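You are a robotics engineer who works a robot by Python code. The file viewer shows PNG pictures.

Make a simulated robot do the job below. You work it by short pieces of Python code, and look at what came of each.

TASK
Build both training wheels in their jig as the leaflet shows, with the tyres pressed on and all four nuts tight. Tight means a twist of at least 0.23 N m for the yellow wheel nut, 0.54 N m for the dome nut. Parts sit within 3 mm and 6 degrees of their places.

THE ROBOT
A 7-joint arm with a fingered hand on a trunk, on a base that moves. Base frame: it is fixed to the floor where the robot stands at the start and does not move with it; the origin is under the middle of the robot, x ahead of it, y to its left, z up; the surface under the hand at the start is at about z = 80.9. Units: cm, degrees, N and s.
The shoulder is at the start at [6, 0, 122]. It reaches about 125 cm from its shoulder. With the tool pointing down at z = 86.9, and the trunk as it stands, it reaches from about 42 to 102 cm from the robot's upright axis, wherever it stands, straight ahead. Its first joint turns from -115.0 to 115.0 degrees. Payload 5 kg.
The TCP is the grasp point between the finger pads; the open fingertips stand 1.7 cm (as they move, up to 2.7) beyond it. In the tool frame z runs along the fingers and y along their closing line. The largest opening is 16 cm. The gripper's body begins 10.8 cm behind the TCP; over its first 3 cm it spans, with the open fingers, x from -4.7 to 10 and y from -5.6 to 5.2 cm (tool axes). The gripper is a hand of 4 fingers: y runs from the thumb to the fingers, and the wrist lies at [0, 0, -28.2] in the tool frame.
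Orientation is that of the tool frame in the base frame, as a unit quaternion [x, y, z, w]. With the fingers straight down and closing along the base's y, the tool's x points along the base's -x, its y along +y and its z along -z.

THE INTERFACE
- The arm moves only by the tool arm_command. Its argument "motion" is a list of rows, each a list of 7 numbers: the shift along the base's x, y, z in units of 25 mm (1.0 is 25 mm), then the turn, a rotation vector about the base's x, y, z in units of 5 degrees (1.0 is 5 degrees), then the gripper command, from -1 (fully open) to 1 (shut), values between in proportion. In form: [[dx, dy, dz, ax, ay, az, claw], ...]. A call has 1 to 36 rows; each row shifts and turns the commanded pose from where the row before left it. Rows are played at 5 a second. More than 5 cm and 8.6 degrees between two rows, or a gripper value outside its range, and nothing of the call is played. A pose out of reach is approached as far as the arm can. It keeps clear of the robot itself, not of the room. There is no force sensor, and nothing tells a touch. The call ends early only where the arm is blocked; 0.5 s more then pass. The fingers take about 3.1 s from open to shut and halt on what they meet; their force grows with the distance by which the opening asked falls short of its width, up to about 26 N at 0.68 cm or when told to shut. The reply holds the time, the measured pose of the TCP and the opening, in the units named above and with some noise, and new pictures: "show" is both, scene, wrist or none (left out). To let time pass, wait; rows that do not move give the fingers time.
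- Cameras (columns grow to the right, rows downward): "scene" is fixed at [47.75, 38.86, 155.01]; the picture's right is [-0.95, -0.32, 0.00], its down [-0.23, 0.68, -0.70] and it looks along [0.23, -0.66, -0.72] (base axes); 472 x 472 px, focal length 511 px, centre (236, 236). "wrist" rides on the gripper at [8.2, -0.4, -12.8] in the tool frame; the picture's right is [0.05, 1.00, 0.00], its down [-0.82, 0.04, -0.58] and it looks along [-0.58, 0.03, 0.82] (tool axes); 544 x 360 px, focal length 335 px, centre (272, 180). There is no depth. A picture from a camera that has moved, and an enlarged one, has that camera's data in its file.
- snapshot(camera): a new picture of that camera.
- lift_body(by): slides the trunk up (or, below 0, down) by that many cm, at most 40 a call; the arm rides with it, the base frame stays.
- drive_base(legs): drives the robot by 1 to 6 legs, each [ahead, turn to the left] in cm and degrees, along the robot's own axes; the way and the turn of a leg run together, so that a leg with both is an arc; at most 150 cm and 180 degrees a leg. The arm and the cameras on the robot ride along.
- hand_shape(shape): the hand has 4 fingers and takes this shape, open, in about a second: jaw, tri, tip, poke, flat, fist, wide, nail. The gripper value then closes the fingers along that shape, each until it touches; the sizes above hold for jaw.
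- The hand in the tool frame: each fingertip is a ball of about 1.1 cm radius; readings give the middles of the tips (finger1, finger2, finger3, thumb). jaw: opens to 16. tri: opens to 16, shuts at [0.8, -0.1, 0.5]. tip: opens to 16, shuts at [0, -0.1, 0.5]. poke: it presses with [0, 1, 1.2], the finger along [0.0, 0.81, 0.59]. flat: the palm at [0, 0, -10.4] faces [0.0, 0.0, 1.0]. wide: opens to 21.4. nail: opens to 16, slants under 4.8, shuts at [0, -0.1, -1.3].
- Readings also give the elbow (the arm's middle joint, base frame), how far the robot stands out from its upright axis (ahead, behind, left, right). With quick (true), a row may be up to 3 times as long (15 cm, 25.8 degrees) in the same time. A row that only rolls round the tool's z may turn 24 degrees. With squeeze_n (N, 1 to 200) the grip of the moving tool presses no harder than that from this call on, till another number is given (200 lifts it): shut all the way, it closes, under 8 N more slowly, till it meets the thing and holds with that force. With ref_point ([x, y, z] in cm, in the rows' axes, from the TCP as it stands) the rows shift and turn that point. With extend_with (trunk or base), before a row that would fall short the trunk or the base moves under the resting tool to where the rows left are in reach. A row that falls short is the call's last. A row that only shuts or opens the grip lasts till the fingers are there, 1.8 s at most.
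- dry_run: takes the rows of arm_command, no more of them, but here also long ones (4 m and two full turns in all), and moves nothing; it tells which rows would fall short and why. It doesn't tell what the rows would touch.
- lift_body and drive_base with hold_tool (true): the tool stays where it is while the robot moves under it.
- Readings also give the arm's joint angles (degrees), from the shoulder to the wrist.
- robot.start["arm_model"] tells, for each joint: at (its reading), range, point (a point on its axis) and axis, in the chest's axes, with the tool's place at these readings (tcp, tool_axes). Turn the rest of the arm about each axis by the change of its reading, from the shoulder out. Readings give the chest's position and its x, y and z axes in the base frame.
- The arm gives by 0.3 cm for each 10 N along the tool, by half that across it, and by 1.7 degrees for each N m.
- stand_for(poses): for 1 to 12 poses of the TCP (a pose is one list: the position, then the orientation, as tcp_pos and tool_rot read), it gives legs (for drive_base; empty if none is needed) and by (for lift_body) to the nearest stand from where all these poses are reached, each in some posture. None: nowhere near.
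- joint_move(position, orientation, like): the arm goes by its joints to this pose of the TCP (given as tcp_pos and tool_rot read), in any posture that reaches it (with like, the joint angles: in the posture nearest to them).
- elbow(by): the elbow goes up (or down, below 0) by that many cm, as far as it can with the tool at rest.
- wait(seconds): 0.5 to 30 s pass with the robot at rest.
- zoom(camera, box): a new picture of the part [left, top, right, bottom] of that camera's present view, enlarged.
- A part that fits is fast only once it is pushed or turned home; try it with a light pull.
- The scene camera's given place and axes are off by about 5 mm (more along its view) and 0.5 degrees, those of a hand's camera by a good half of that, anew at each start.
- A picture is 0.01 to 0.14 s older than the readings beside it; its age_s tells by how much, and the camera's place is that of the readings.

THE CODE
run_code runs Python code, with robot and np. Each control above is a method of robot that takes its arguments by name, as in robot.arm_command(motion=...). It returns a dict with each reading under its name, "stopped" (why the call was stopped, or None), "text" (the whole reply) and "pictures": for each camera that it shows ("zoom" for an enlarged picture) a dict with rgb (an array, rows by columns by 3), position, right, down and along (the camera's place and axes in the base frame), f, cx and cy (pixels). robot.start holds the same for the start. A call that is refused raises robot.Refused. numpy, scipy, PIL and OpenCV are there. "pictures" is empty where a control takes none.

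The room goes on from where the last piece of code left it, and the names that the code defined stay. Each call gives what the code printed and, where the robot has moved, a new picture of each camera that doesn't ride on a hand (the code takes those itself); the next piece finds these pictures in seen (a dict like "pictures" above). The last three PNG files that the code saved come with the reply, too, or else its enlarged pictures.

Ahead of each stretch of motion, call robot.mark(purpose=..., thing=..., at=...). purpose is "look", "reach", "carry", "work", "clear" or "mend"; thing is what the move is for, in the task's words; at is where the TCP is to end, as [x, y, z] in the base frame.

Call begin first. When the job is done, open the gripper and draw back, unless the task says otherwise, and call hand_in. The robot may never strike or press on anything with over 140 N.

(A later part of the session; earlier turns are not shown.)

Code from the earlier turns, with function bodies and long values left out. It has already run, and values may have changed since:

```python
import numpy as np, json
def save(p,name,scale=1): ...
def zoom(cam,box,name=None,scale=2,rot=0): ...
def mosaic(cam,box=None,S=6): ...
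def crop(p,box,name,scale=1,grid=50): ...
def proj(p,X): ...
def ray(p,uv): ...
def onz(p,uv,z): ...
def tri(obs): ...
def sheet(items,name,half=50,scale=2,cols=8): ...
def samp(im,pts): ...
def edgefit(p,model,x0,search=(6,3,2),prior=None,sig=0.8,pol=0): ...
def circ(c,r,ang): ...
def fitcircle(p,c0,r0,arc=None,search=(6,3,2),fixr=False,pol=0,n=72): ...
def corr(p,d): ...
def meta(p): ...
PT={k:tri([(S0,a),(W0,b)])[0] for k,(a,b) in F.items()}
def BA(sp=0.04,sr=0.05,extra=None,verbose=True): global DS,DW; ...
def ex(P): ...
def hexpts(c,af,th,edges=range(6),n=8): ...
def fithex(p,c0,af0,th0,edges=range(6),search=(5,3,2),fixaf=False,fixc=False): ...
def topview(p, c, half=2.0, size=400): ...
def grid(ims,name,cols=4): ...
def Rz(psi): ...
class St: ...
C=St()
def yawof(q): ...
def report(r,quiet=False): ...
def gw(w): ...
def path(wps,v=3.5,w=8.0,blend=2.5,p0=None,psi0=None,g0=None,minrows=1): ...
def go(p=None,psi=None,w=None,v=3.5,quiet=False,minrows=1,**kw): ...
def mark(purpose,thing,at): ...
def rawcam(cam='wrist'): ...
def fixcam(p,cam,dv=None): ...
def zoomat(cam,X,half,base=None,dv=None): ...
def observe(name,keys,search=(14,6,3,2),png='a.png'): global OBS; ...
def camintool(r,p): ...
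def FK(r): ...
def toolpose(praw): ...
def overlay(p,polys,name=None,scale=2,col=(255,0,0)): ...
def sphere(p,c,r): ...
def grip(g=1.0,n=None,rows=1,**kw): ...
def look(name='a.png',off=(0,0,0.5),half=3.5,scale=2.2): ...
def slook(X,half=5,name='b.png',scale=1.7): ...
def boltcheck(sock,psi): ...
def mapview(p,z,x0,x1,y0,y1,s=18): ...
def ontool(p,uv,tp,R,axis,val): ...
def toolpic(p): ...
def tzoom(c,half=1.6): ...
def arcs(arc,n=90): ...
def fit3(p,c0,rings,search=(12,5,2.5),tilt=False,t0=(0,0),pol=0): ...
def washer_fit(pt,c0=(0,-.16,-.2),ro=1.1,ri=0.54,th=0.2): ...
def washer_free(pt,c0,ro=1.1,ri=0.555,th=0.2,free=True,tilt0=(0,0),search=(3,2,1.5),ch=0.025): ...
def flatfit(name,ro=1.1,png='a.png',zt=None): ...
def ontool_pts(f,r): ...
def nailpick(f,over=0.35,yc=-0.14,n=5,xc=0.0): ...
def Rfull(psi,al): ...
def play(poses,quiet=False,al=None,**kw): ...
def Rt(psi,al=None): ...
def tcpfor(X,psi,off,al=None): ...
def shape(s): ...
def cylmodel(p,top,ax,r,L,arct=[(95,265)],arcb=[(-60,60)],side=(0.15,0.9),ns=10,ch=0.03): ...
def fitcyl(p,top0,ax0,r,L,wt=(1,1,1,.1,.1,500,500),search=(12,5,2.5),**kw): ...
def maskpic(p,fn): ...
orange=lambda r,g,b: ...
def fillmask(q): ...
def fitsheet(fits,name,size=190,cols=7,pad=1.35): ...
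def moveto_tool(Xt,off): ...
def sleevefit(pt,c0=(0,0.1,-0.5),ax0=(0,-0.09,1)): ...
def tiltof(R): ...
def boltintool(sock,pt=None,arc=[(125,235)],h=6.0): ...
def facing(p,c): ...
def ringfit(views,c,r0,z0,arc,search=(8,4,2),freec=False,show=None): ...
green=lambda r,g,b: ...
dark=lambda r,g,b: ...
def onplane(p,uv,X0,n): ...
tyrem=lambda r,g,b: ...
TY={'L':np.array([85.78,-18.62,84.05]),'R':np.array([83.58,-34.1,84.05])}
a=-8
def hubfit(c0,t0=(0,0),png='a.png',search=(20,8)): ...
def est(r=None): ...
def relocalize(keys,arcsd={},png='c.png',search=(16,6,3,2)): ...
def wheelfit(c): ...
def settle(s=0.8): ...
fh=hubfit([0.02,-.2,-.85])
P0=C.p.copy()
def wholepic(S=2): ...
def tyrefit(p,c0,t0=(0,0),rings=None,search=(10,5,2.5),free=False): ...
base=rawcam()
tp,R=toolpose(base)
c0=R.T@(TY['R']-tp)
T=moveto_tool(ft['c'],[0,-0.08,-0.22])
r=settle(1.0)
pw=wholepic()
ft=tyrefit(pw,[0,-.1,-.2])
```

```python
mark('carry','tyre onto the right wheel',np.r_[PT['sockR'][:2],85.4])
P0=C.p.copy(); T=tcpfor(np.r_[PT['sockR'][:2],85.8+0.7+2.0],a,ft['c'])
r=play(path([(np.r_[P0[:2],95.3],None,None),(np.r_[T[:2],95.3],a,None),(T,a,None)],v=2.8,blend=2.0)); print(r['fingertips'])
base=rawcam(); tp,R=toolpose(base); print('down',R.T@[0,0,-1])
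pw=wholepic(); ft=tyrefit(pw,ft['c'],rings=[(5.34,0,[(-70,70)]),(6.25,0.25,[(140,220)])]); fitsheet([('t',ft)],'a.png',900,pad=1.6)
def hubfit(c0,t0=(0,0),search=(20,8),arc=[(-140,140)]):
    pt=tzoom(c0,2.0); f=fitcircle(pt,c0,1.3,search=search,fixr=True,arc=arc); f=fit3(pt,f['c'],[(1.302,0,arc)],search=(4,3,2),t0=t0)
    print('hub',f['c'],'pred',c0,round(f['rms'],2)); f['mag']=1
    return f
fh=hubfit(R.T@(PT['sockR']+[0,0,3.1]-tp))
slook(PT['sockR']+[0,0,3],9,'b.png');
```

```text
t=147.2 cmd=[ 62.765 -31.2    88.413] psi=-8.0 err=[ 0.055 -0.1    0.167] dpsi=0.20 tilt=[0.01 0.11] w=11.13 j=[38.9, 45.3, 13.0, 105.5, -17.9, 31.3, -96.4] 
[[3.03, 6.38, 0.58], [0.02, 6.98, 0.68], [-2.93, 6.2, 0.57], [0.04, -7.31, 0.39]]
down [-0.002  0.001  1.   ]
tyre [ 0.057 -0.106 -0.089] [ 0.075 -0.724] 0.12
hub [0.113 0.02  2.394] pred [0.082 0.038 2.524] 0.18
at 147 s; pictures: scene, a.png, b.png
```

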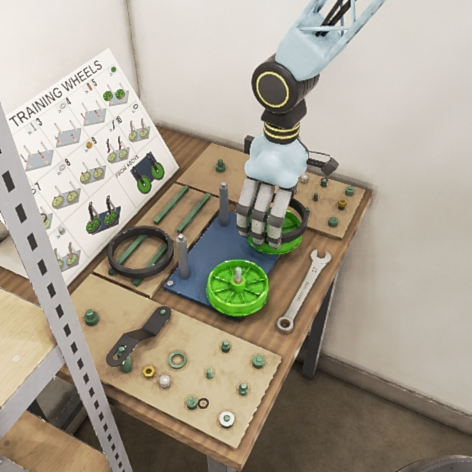

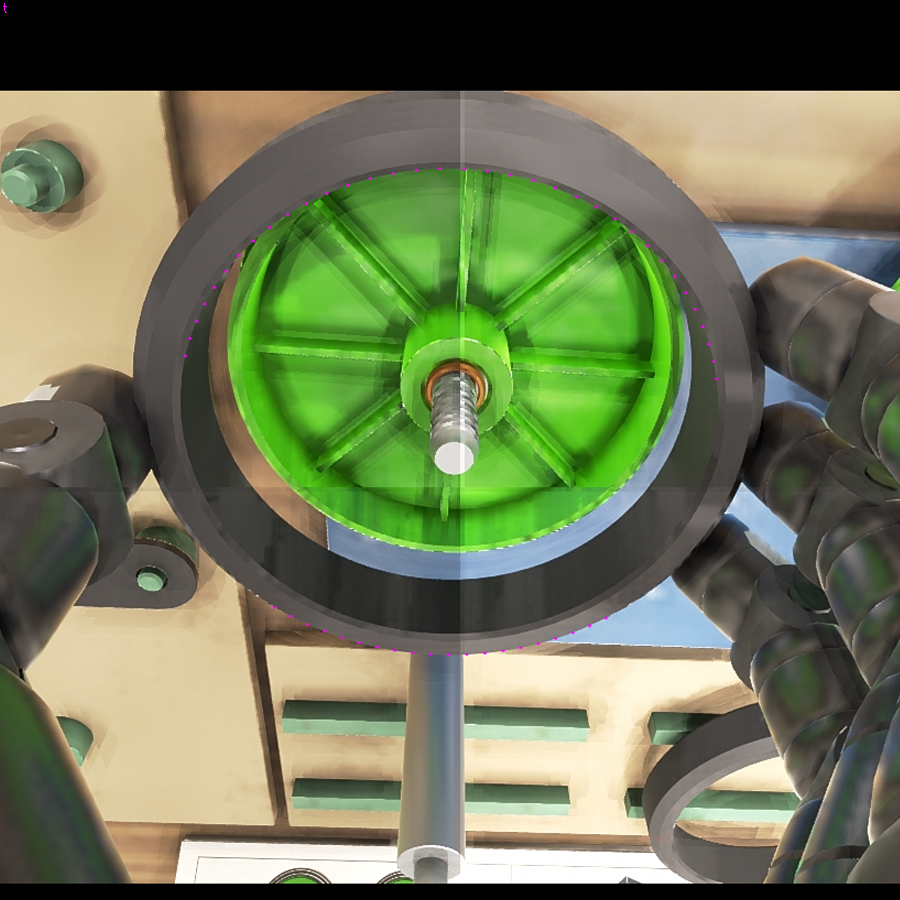

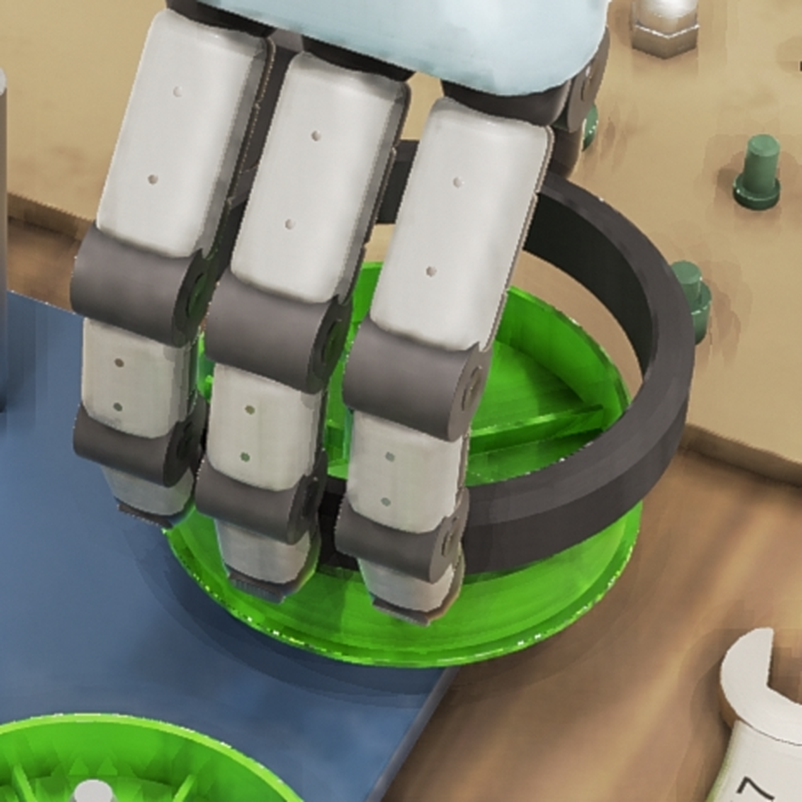

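```python
T=C.p+Rt(a)@np.array([0.04,0.125,0]); Ttyre=T.copy()
mark('work','press the tyre onto the right wheel',np.r_[PT['sockR'][:2],85.0])
r=play([(T+[0,0,-z],a,1) for z in (.3,.6,.85,1.1,1.4,1.7)],squeeze_n=200); print(r['fingertips']); est()
def tyrestate(sock,png='a.png'):
    global ft,fh
    base=rawcam(); tp,R=toolpose(base)
    pw=wholepic(); ft=tyrefit(pw,ft['c'],rings=[(5.34,0,[(-70,70)]),(6.25,0.25,[(140,220)])])
    fh=hubfit(R.T@(PT[sock]+[0,0,3.1]-tp)); print('tyre top below hub top',ft['c'][2]-fh['c'][2]); fitsheet([('t',ft)],png,900,pad=1.5)
tyrestate('sockR'); slook(PT['sockR']+[0,0,2],8,'b.png');
```

```text
t=148.7 cmd=[ 62.743 -31.071  86.713] psi=-8.0 err=[-0.103 -0.119  0.217] dpsi=0.20 tilt=[0.01 0.11] w=11.05 j=[38.4, 46.9, 12.5, 105.3, -18.4, 29.9, -95.9] 
[[3.03, 6.38, 0.58], [0.02, 6.98, 0.68], [-2.93, 6.2, 0.57], [0.04, -7.31, 0.39]]
reading [-0.103 -0.119  0.217] cam [ 0.086 -0.134  0.135] fk [ 0.069 -0.117  0.114]
tyre [ 0.055 -0.092 -0.095] [ 0.205 -0.729] 0.04
hub [ 0.069 -0.111  0.751] pred [ 0.132 -0.112  0.714] 0.23
tyre top below hub top -0.8459280720203113
at 149 s; pictures: scene, a.png, b.png
```

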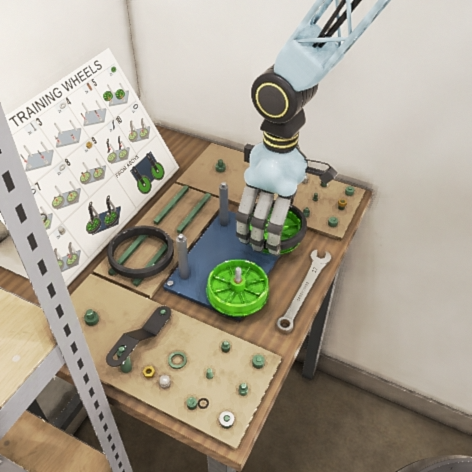

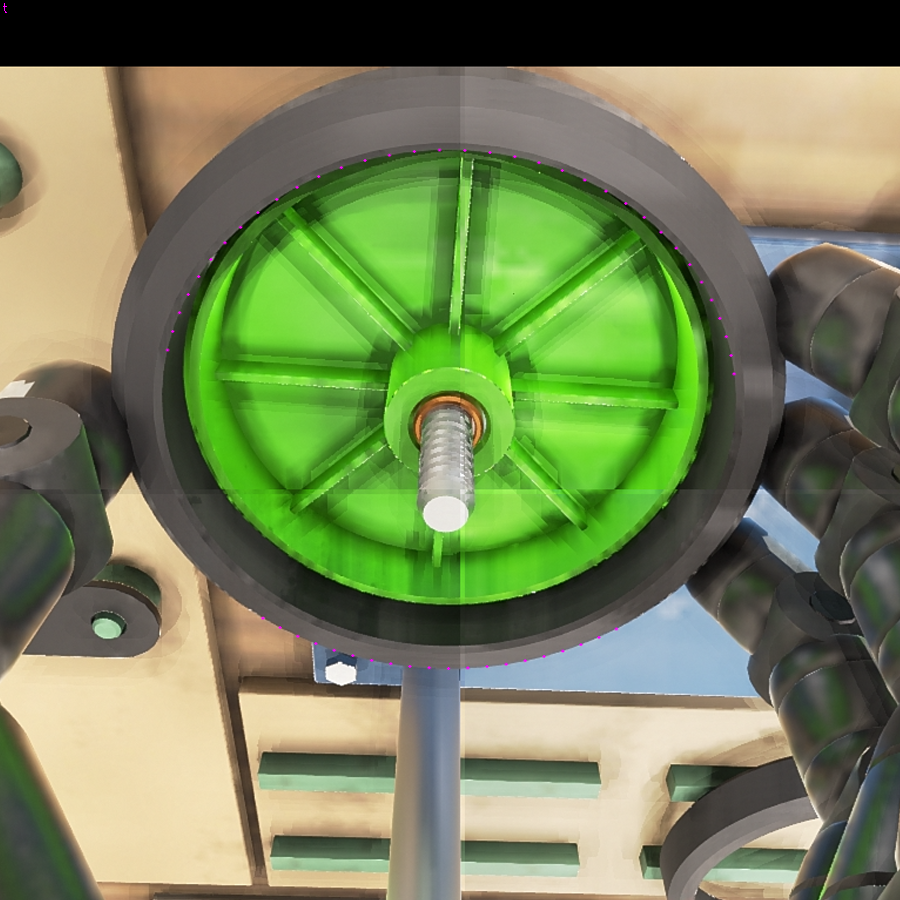

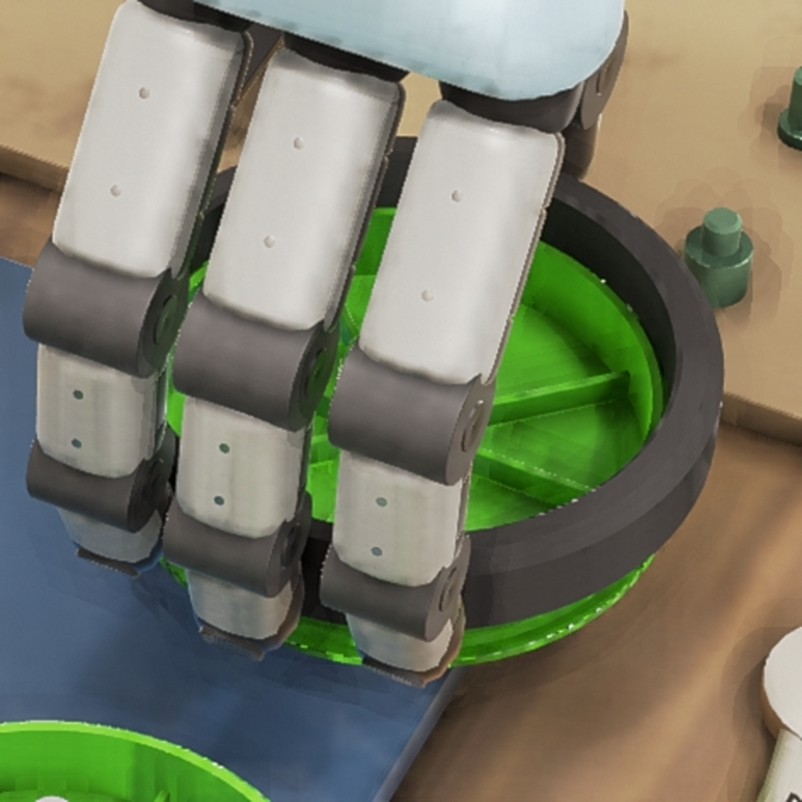

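```python
T=Ttyre
r=play([(T+[0,0,-z],a,1) for z in (2.05,2.4,2.7,3.0,3.3,3.55)]); print(r['fingertips']); est()
tyrestate('sockR'); slook(PT['sockR']+[0,0,2],8,'b.png');
```

```text
t=150.0 cmd=[ 62.743 -31.071  84.863] psi=-8.0 err=[ 0.097 -0.079  0.607] dpsi=0.20 tilt=[0. 0.] w=10.78 j=[38.0, 48.2, 12.0, 105.0, -18.8, 28.6, -95.5] 
[[3.0, 6.22, 0.52], [0.0, 6.77, 0.7], [-2.99, 5.97, 0.61], [-0.07, -7.12, 0.47]]
reading [ 0.097 -0.079  0.607] cam [0.182 0.078 0.749] fk [ 0.148 -0.112  0.693]
tyre [ 0.035 -0.078 -0.091] [ 0.308 -0.847] 0.08
hub [ 0.076 -0.082 -0.618] pred [ 0.197 -0.336 -0.522] 0.2
tyre top below hub top 0.5276147852386533
at 150 s; pictures: scene, a.png, b.png
```

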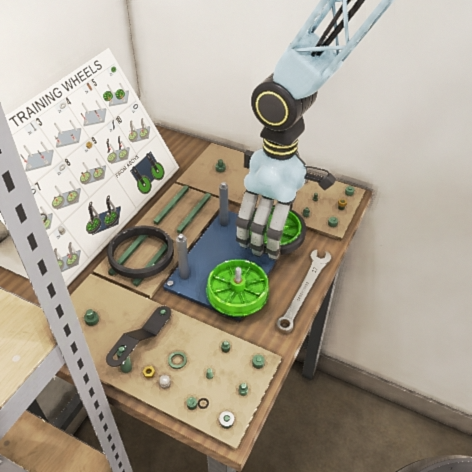

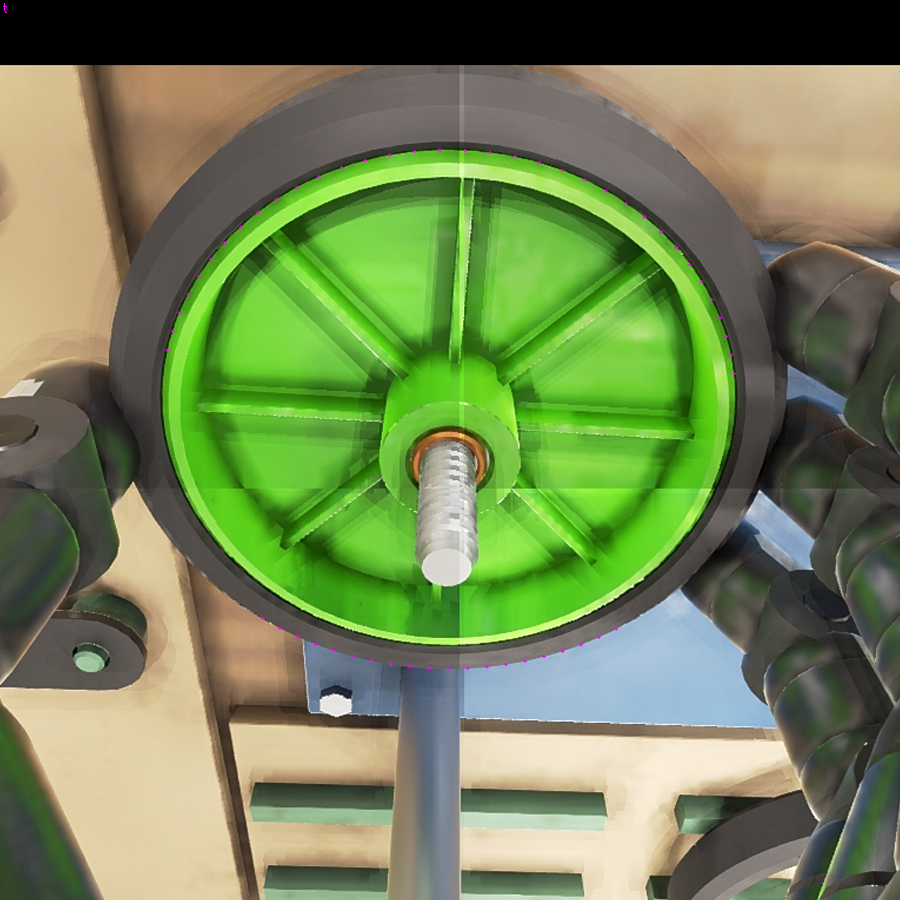

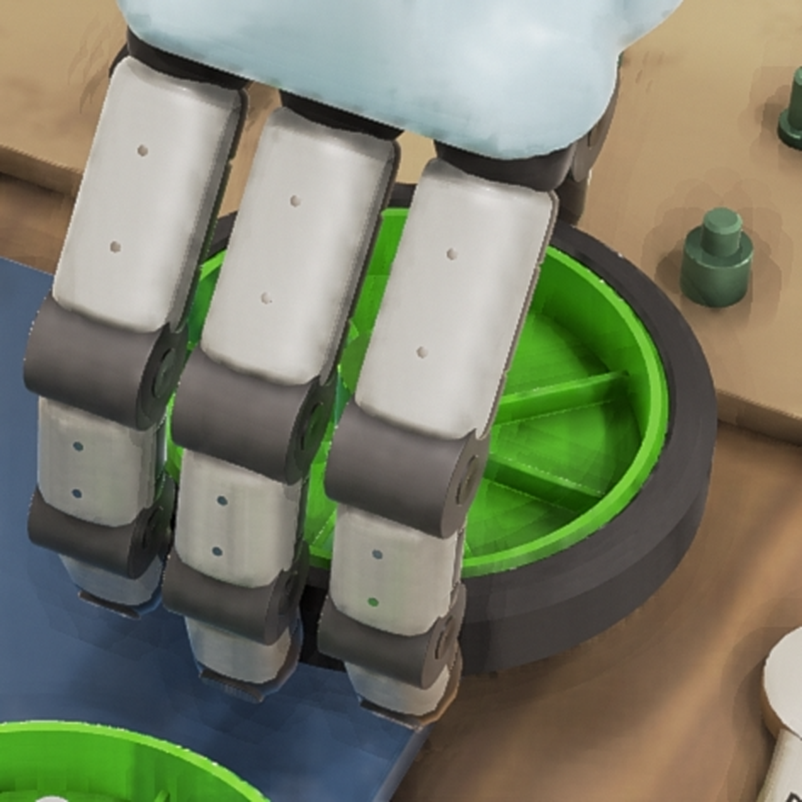

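```python
r=play([(T+[0,0,-z],a,1) for z in (3.85,4.15,4.25)]); print(r['fingertips']); est()
tyrestate('sockR')
```

```text
t=150.8 cmd=[ 62.743 -31.071  84.163] psi=-8.0 err=[ 0.087 -0.119  1.167] dpsi=0.20 tilt=[0. 0.] w=10.71 j=[38.0, 48.4, 12.0, 104.8, -18.9, 28.6, -95.5] 
[[3.0, 6.22, 0.52], [-0.05, 6.92, 0.63], [-3.01, 6.12, 0.58], [-0.07, -7.12, 0.47]]
reading [ 0.087 -0.119  1.167] cam [ 0.147 -0.09   1.342] fk [ 0.146 -0.219  1.279]
tyre [ 0.037 -0.068 -0.159] [ 0.353 -0.546] 0.03
hub [ 0.059 -0.07  -0.66 ] pred [ 0.185 -0.165 -0.63 ] 0.23
tyre top below hub top 0.5009348245311527
at 151 s; pictures: scene, a.png
```

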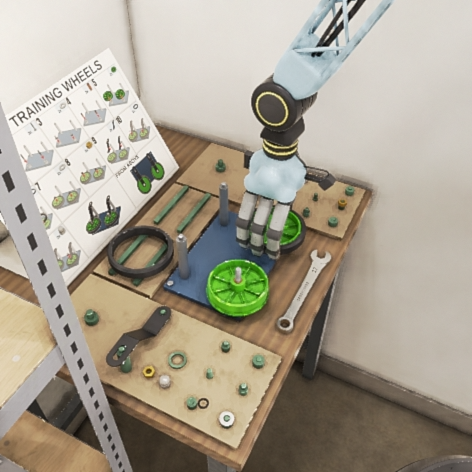

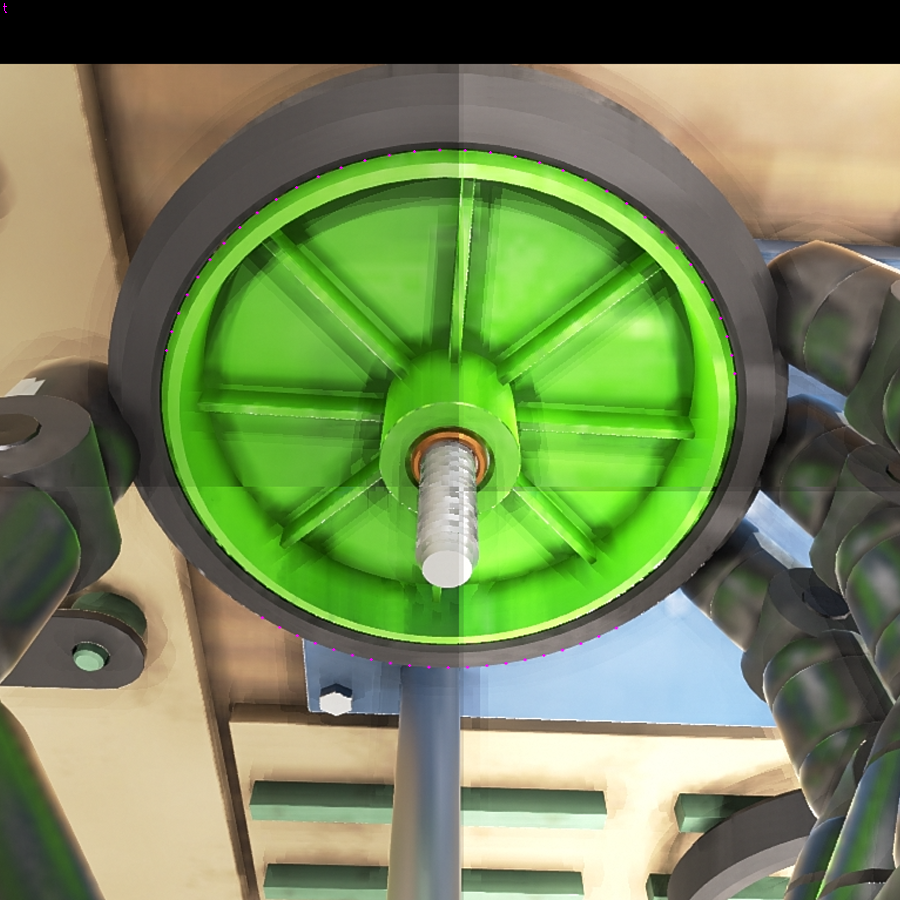

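```python
r=play([(T+[0,0,-z],a,1) for z in (3.5,2.9,2.55)]); est()
tyrestate('sockR')
```

```text
t=151.8 cmd=[ 62.743 -31.071  85.863] psi=-8.0 err=[-0.033 -0.049  0.077] dpsi=0.20 tilt=[0.12 0.11] w=10.66 j=[38.3, 47.7, 12.3, 105.2, -18.8, 29.1, -95.6] 
reading [-0.033 -0.049  0.077] cam [ 0.07  -0.074  0.178] fk [-0.063 -0.189  0.055]
tyre [ 0.033 -0.088 -0.074] [ 0.357 -0.71 ] 0.08
hub [ 0.228 -0.101 -0.099] pred [ 0.118 -0.171 -0.093] 0.6
tyre top below hub top 0.024810596088512174
at 152 s; pictures: scene, a.png
```

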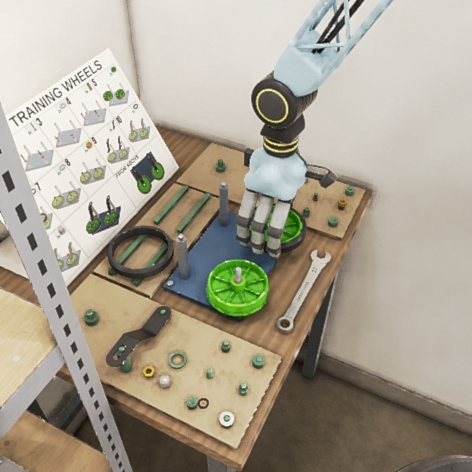

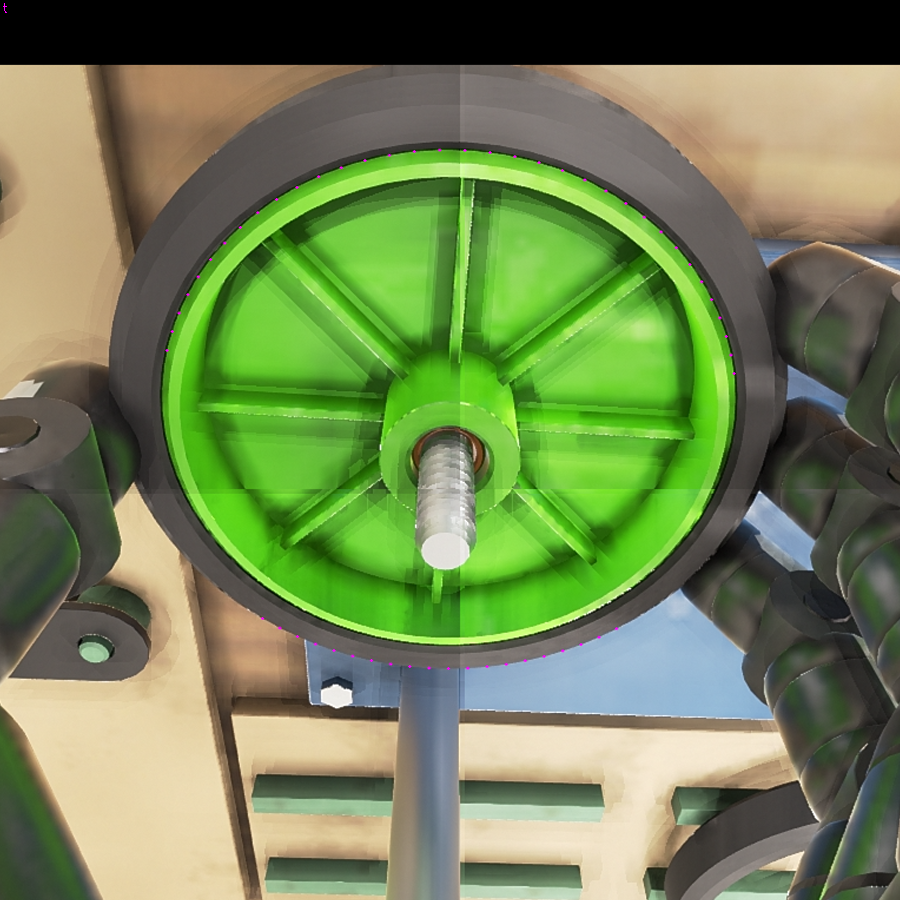

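```python
r=play([(T+[0,0,-z],a,1) for z in (2.95,3.2)],quiet=True)
mark('clear','right wheel with its tyre',C.p+[0,0,10])
r=grip(gw(13.6))
fh=hubfit([0.05,-.1,-.7]); save(fh['p'],'b.png',1.3)
mark('reach','left tyre',np.r_[TY['L'][:2],83.9])
P0=C.p.copy(); T=tcpfor(np.r_[TY['L'][:2],83.9],a,[0,-0.1,0])
r=play(path([(np.r_[P0[:2],95],None,None),(np.r_[T[:2],95],a,None),(T+[0,0,4],a,None)],v=3.2,blend=2.2)); print(r['fingertips'])
pw=wholepic(); base=rawcam(); tp,R=toolpose(base); c0=R.T@(TY['L']-tp); print(c0)
ft=tyrefit(pw,c0); fitsheet([('t',ft)],'a.png',800,pad=1.4)
```

```text
t=154.2 cmd=[ 62.743 -31.071  85.213] psi=-8.0 err=[ 0.037 -0.199  0.267] dpsi=0.20 tilt=[0.12 0.11] w=13.63 j=[38.1, 48.2, 12.1, 105.1, -18.9, 28.7, -95.4] 
  tips [[3.05, 7.81, 0.57], [0.02, 7.99, 0.63], [-2.96, 7.84, 0.57], [-0.01, -8.2, 0.37]]
hub [ 0.106 -0.14  -0.756] pred [0.05, -0.1, -0.7] 0.22
t=157.6 cmd=[ 85.794 -18.521  87.9  ] psi=-8.0 err=[ 0.046 -0.009  0.19 ] dpsi=0.20 tilt=[0.13 0.22] w=13.55 j=[21.6, 59.9, 14.7, 73.2, -16.9, 49.1, -85.0] 
[[3.05, 7.81, 0.57], [0.02, 7.92, 0.65], [-2.96, 7.84, 0.57], [0.02, -8.14, 0.36]]
[ 0.146 -0.127  4.217]
tyre [ 0.306 -0.045  3.814] [0.771 1.6  ] 0.29
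at 158 s; pictures: scene, b.png, a.png
```

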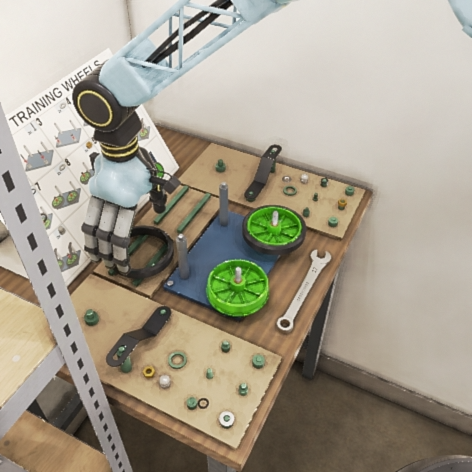

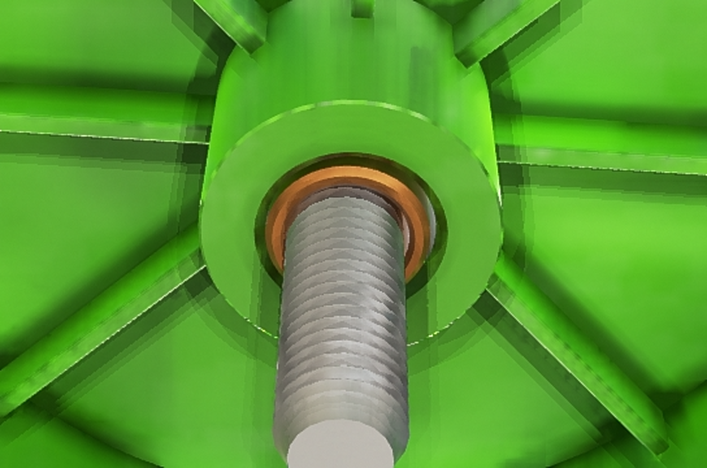

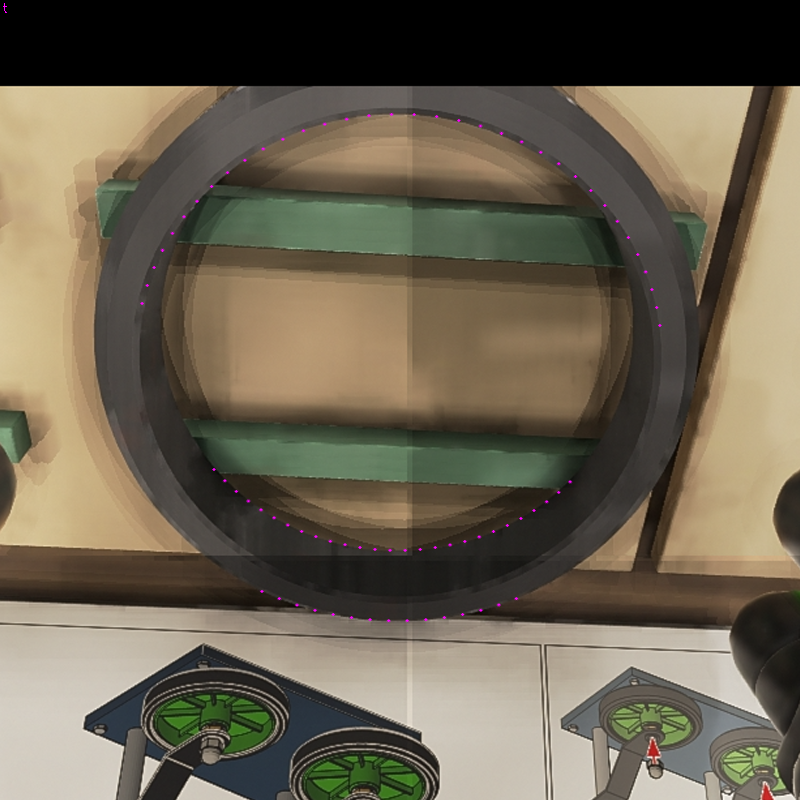

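```python
f=fit3(pw,[0.2,-.06,3.97],[(5.34,0,[(-70,70)]),(5.34,2.0,[(125,235)]),(6.25,0.25,[(150,210)])],search=(5,3,2)); print(f['c'],f['rms'])
T=moveto_tool(f['c'],[0.03,-0.08,-0.15]); print(T)
r=play(path([(T,a,None)],v=2)+[(T,a,1.0)],squeeze_n=20); print(r['fingertips'])
r=settle(1.0); assert r['width']<11.6 and r['fingertips'][3][1]>-7.5
pw=wholepic(); ft=tyrefit(pw,[0.03,-.1,-.15])
mark('carry','tyre onto the left wheel',np.r_[PT['sockL'][:2],85.4])
P0=C.p.copy(); T=tcpfor(np.r_[PT['sockL'][:2],85.8+0.7+2.0],a,ft['c'])
r=play(path([(np.r_[P0[:2],95.3],None,None),(np.r_[T[:2],95.3],a,None),(T,a,None)],v=2.8,blend=2.0)); print(r['fingertips'])
tyrestate('sockL')
```

```text
[ 0.224 -0.106  4.12 ] 0.27869548858959875
[ 85.598 -18.519  83.63 ]
t=159.9 cmd=[ 85.598 -18.519  83.63 ] psi=-8.0 err=[0.162 0.049 0.11 ] dpsi=0.20 tilt=[0.01 0.11] w=11.57 j=[21.2, 63.0, 14.1, 72.8, -17.5, 46.3, -84.6] 
[[2.99, 6.43, 0.63], [0.01, 7.23, 0.59], [-2.96, 6.28, 0.62], [0.02, -7.63, 0.42]]
t=160.9 cmd=[ 85.598 -18.519  83.63 ] psi=-8.0 err=[0.152 0.039 0.08 ] dpsi=0.20 tilt=[0.12 0.11] w=11.15 j=[21.2, 63.1, 14.2, 72.8, -17.4, 46.3, -84.6] 
  tips [[3.03, 6.41, 0.61], [-0.04, 7.01, 0.63], [-2.96, 6.28, 0.62], [0.11, -7.33, 0.33]]
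tyre [ 0.16  -0.023 -0.529] [0.789 0.947] 0.33
t=164.4 cmd=[ 65.117 -15.436  87.971] psi=-8.0 err=[-0.027 -0.044  0.179] dpsi=0.20 tilt=[0.13 0.22] w=11.13 j=[25.0, 43.4, 12.9, 111.2, -19.2, 27.6, -80.6] 
[[3.03, 6.41, 0.61], [-0.04, 7.01, 0.63], [-2.96, 6.28, 0.62], [0.11, -7.33, 0.33]]
tyre [ 0.139 -0.184 -0.485] [-0.845  0.476] 0.3
hub [0.245 0.035 2.087] pred [ 0.42  -0.012  1.904] 0.2
tyre top below hub top -2.5719485917871565
at 164 s; pictures: scene, a.png
```

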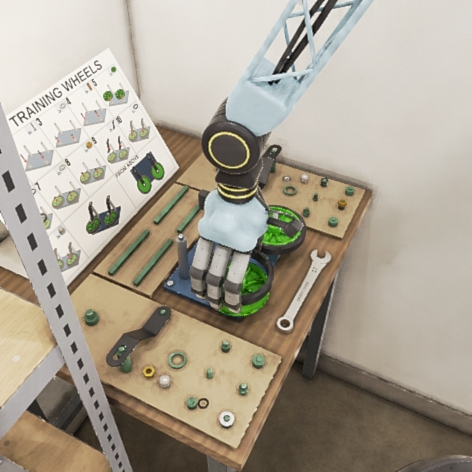

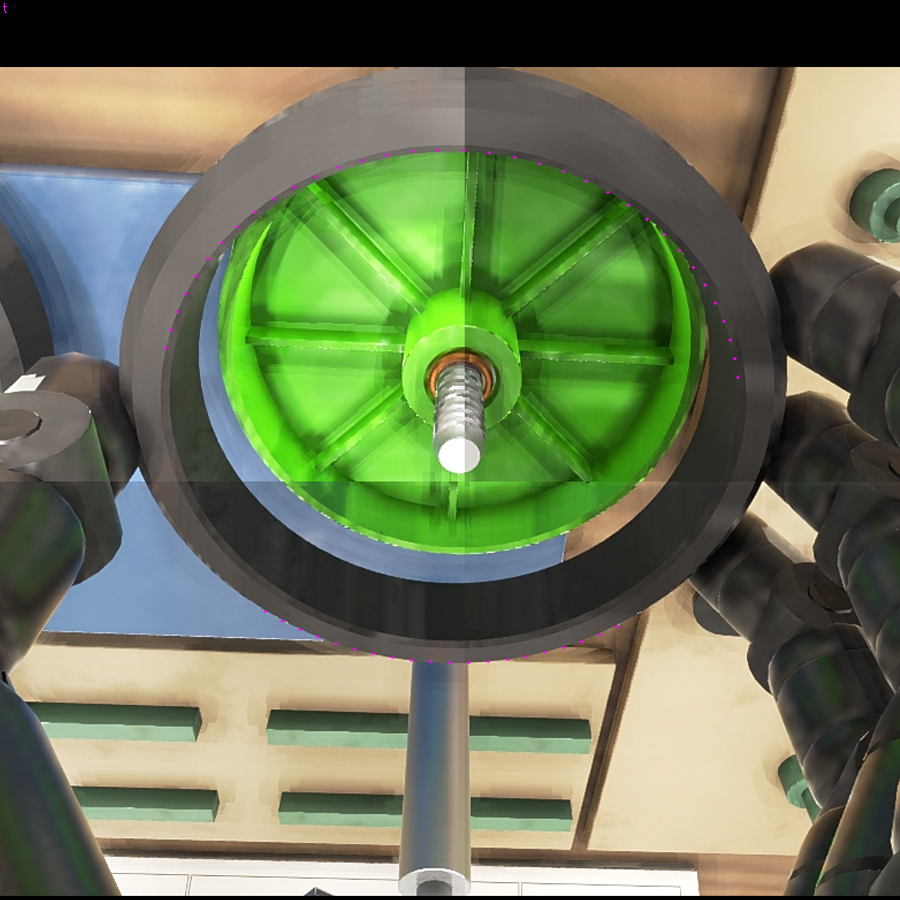

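```python
pw=wholepic(3)
m=maskpic(pw,lambda r,g,b:np.clip((0.3-(np.maximum(np.maximum(r,g),b)-np.minimum(np.minimum(r,g),b))/(np.maximum(np.maximum(r,g),b)+25))/0.15,0,1))
ft=fit3(m,[0.1,-.08,-.4],[(5.33,0.05,[(-45,45)]),(5.36,1.95,[(100,260)])],search=(10,5,2.5),tilt=True); print(ft['c'],ft['tilt'],ft['rms']); ft['p']=pw; ft['mag']=1
ft0=fit3(m,[0.1,-.08,-.4],[(5.33,0.05,[(-45,45)]),(5.36,1.95,[(100,260)])],search=(10,5,2.5)); print(ft0['c'],ft0['rms'])
mg=maskpic(pw,green); fr=fit3(mg,fh['c']+[0,0,.36],[(5.17,0,[(115,245)])],search=(8,4,2)); print('rim',fr['c'],fr['rms']); fr['p']=pw; fr['mag']=1
ft['poly']=np.vstack([ft['poly'],fr['poly']]); fitsheet([('t',ft)],'a.png',1000,pad=1.3)
```

```text
[ 0.073 -0.093 -0.266] [0.065 0.08 ] 0.1977496071651114
[ 0.07  -0.097 -0.256] 0.22124607203483193
rim [0.409 0.027 2.261] 0.219027660329856
at 164 s; pictures: a.png
```

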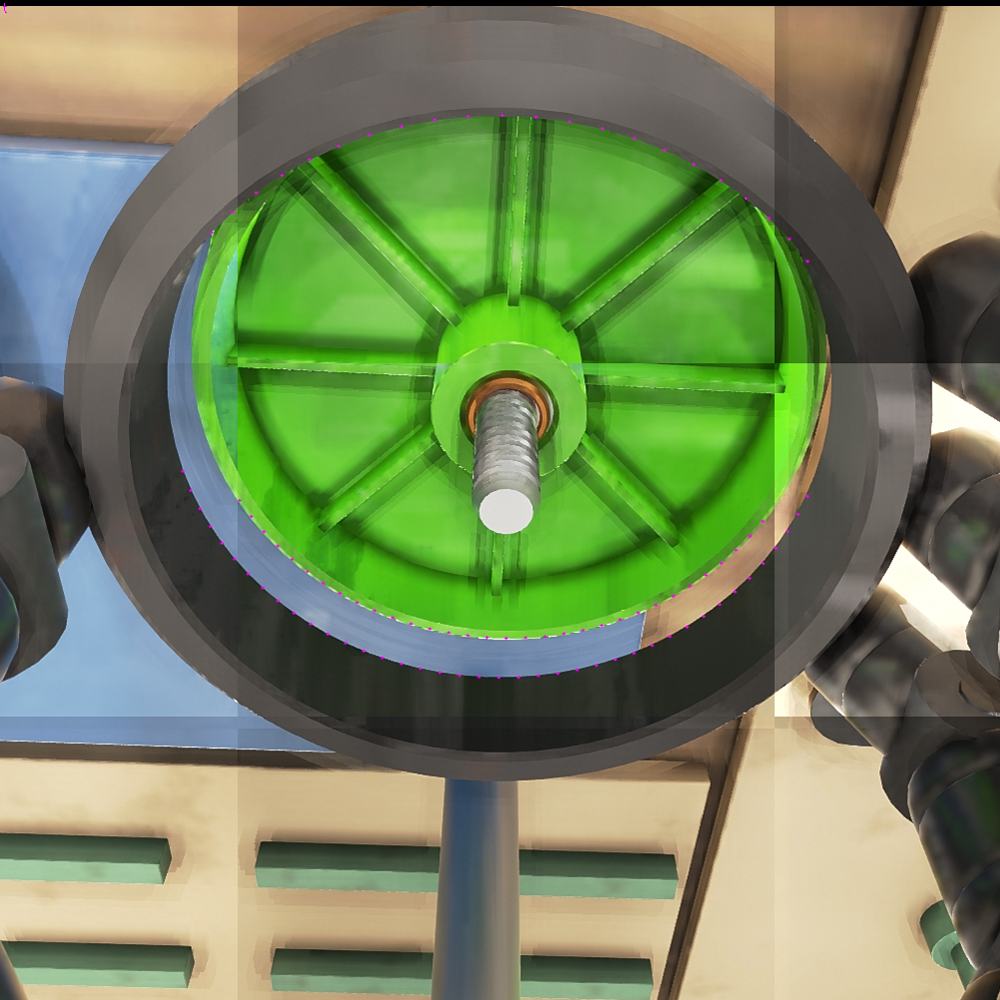

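```python
T=C.p+Rt(a)@np.array([0.2,0.125,0]); Ttyre=T.copy()
mark('work','press the tyre onto the left wheel',np.r_[PT['sockL'][:2],85.0])
r=play([(T+[0,0,-z],a,1) for z in (.2,.45,.7,.95,1.25,1.6)],squeeze_n=200); print(r['fingertips']); e=est()
base=rawcam(); tp,R=toolpose(base); fh=hubfit(R.T@(PT['sockL']+[0,0,3.1]-tp))
if e[2]-C.p[2]<0.3 and abs(fh['c'][2]-0.5)<0.25:
    r=play([(T+[0,0,-z],a,1) for z in (2.0,2.4,2.8,3.2,3.55,3.85,4.07)]); print(r['fingertips']); est()
    fh=hubfit([0.07,-.09,-0.8])
save(wholepic(),'a.png',1.1)
```

```text
t=166.0 cmd=[ 64.936 -15.285  86.371] psi=-8.0 err=[ 0.014 -0.195  0.289] dpsi=0.32 tilt=[-0.11  0.12] w=10.47 j=[24.2, 44.6, 12.0, 111.3, -19.8, 26.2, -79.9] 
[[3.0, 6.04, 0.55], [-0.03, 6.71, 0.64], [-2.95, 5.72, 0.58], [0.02, -7.13, 0.3]]
reading [ 0.014 -0.195  0.289] cam [ 0.191 -0.085  0.371] fk [-0.082 -0.233  0.343]
hub [ 0.39  -0.099  0.427] pred [ 0.161 -0.087  0.607] 0.63
at 166 s; pictures: scene, a.png
```

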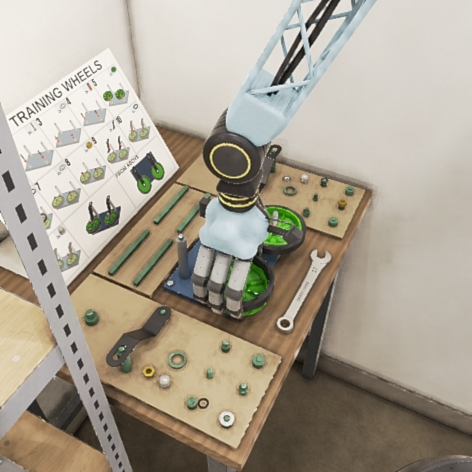

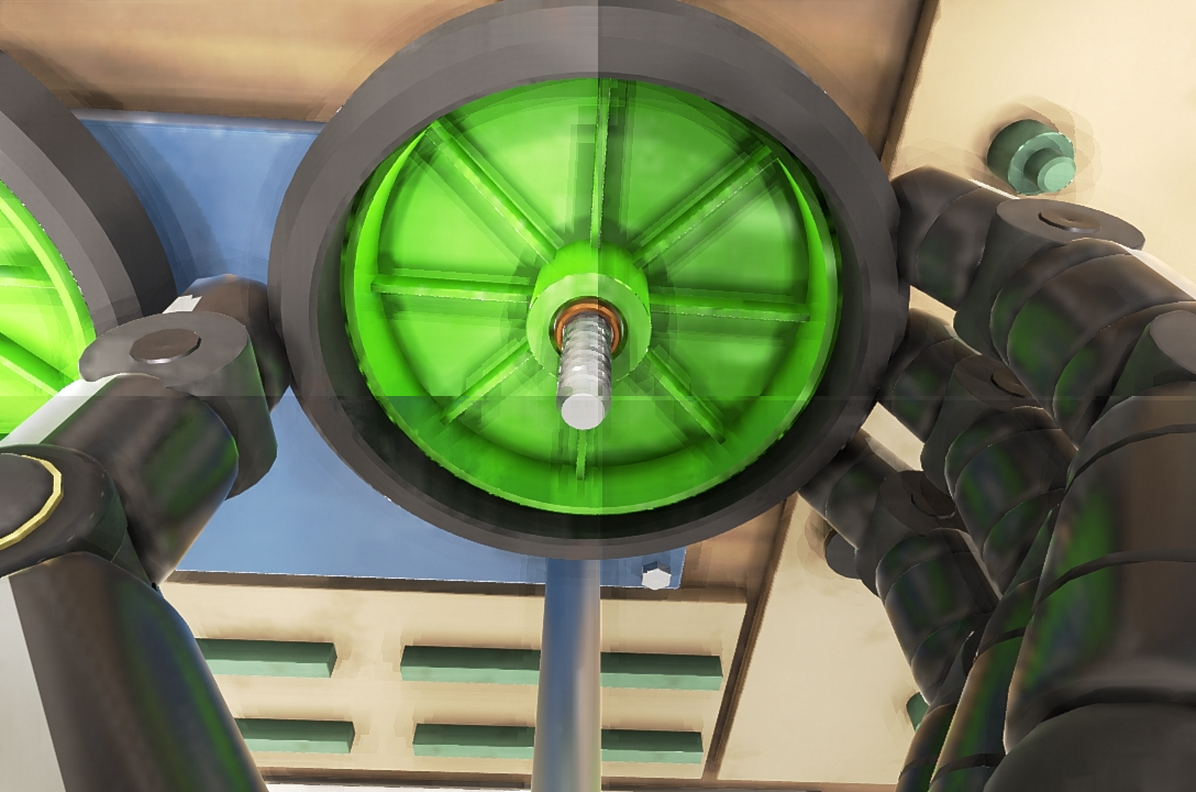

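```python
r=play([(T+[0,0,-z],a,1) for z in (2.0,2.4,2.8,3.2,3.55,3.85,4.1)]); print(r['fingertips']); est()
fh=hubfit([0.1,-.09,-0.8]); pw=wholepic(); ft=tyrefit(pw,[0.07,-.09,-.3],rings=[(5.34,0,[(-70,70)]),(6.25,0.25,[(140,220)])],search=(5,3,2)); print(ft['c'][2]-fh['c'][2])
fitsheet([('t',ft)],'a.png',900,pad=1.5)
```

```text
t=167.9 cmd=[ 64.936 -15.285  83.871] psi=-8.0 err=[ 0.084 -0.445  0.719] dpsi=0.09 tilt=[-0.11  0.01] w=9.72 j=[23.8, 46.8, 11.2, 110.5, -20.3, 24.6, -79.5] 
[[2.95, 5.54, 0.64], [0.05, 6.31, 0.66], [-3.01, 5.39, 0.63], [-0.05, -6.64, 0.31]]
reading [ 0.084 -0.445  0.719] cam [ 0.205 -0.327  0.815] fk [ 0.126 -0.573  0.75 ]
hub [ 0.196 -0.046 -0.844] pred [0.1, -0.09, -0.8] 0.53
tyre [-0.002 -0.166 -0.056] [-4.375 -1.947] 0.36
0.7876974705504259
at 168 s; pictures: scene, a.png
```

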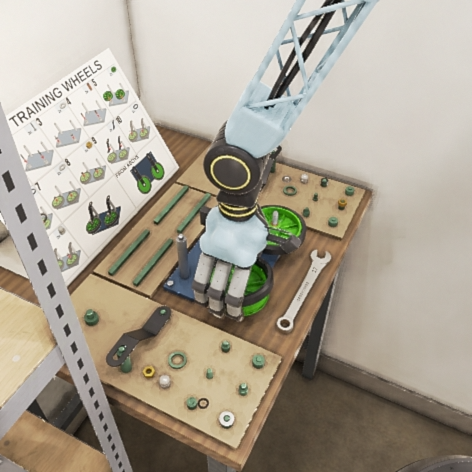

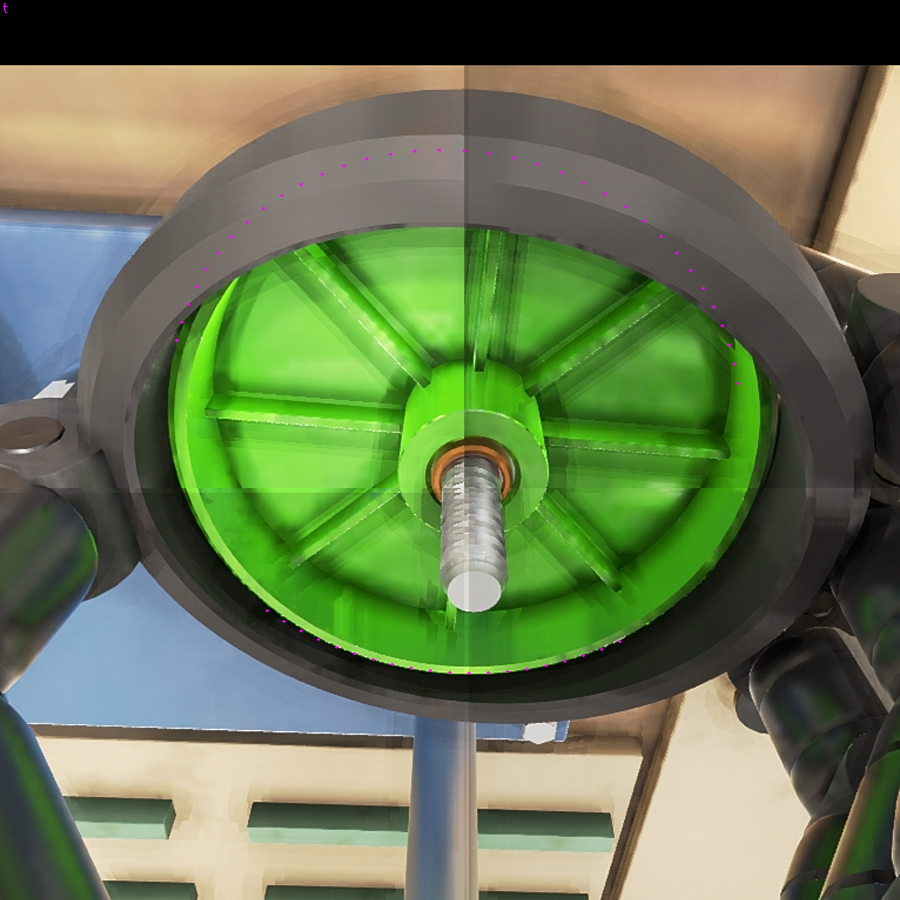

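```python
pw=wholepic(3); save(pw,'a.png',0.85); slook(PT['sockL']+[0,0,3],9,'b.png',2)
def tyremask(pw): return maskpic(pw,lambda r,g,b:np.clip((0.3-(np.maximum(np.maximum(r,g),b)-np.minimum(np.minimum(r,g),b))/(np.maximum(np.maximum(r,g),b)+25))/0.15,0,1))
m=tyremask(pw)
best=None
for tx in (-2,-5,-8):
  for z in (-1.6,-2.0,-2.4):
    f=fit3(m,[0.1,0.1,z],[(5.33,0.05,[(-50,45)]),(6.25,0.3,[(165,215)]),(6.25,1.7,[(-45,45)])],search=(25,10,4,2.5),tilt=True,t0=(tx,0))
    if best is None or f['rms']<best['rms']: best=f
print(best['c'],best['tilt'],best['rms']); best['p']=pw; best['mag']=1; fitsheet([('t',best)],'c.png',800,pad=1.3)
```

```text
[ 0.129 -0.009 -3.227] [-1.612  7.958] 0.10735616062651612
at 168 s; pictures: a.png, b.png, c.png
```

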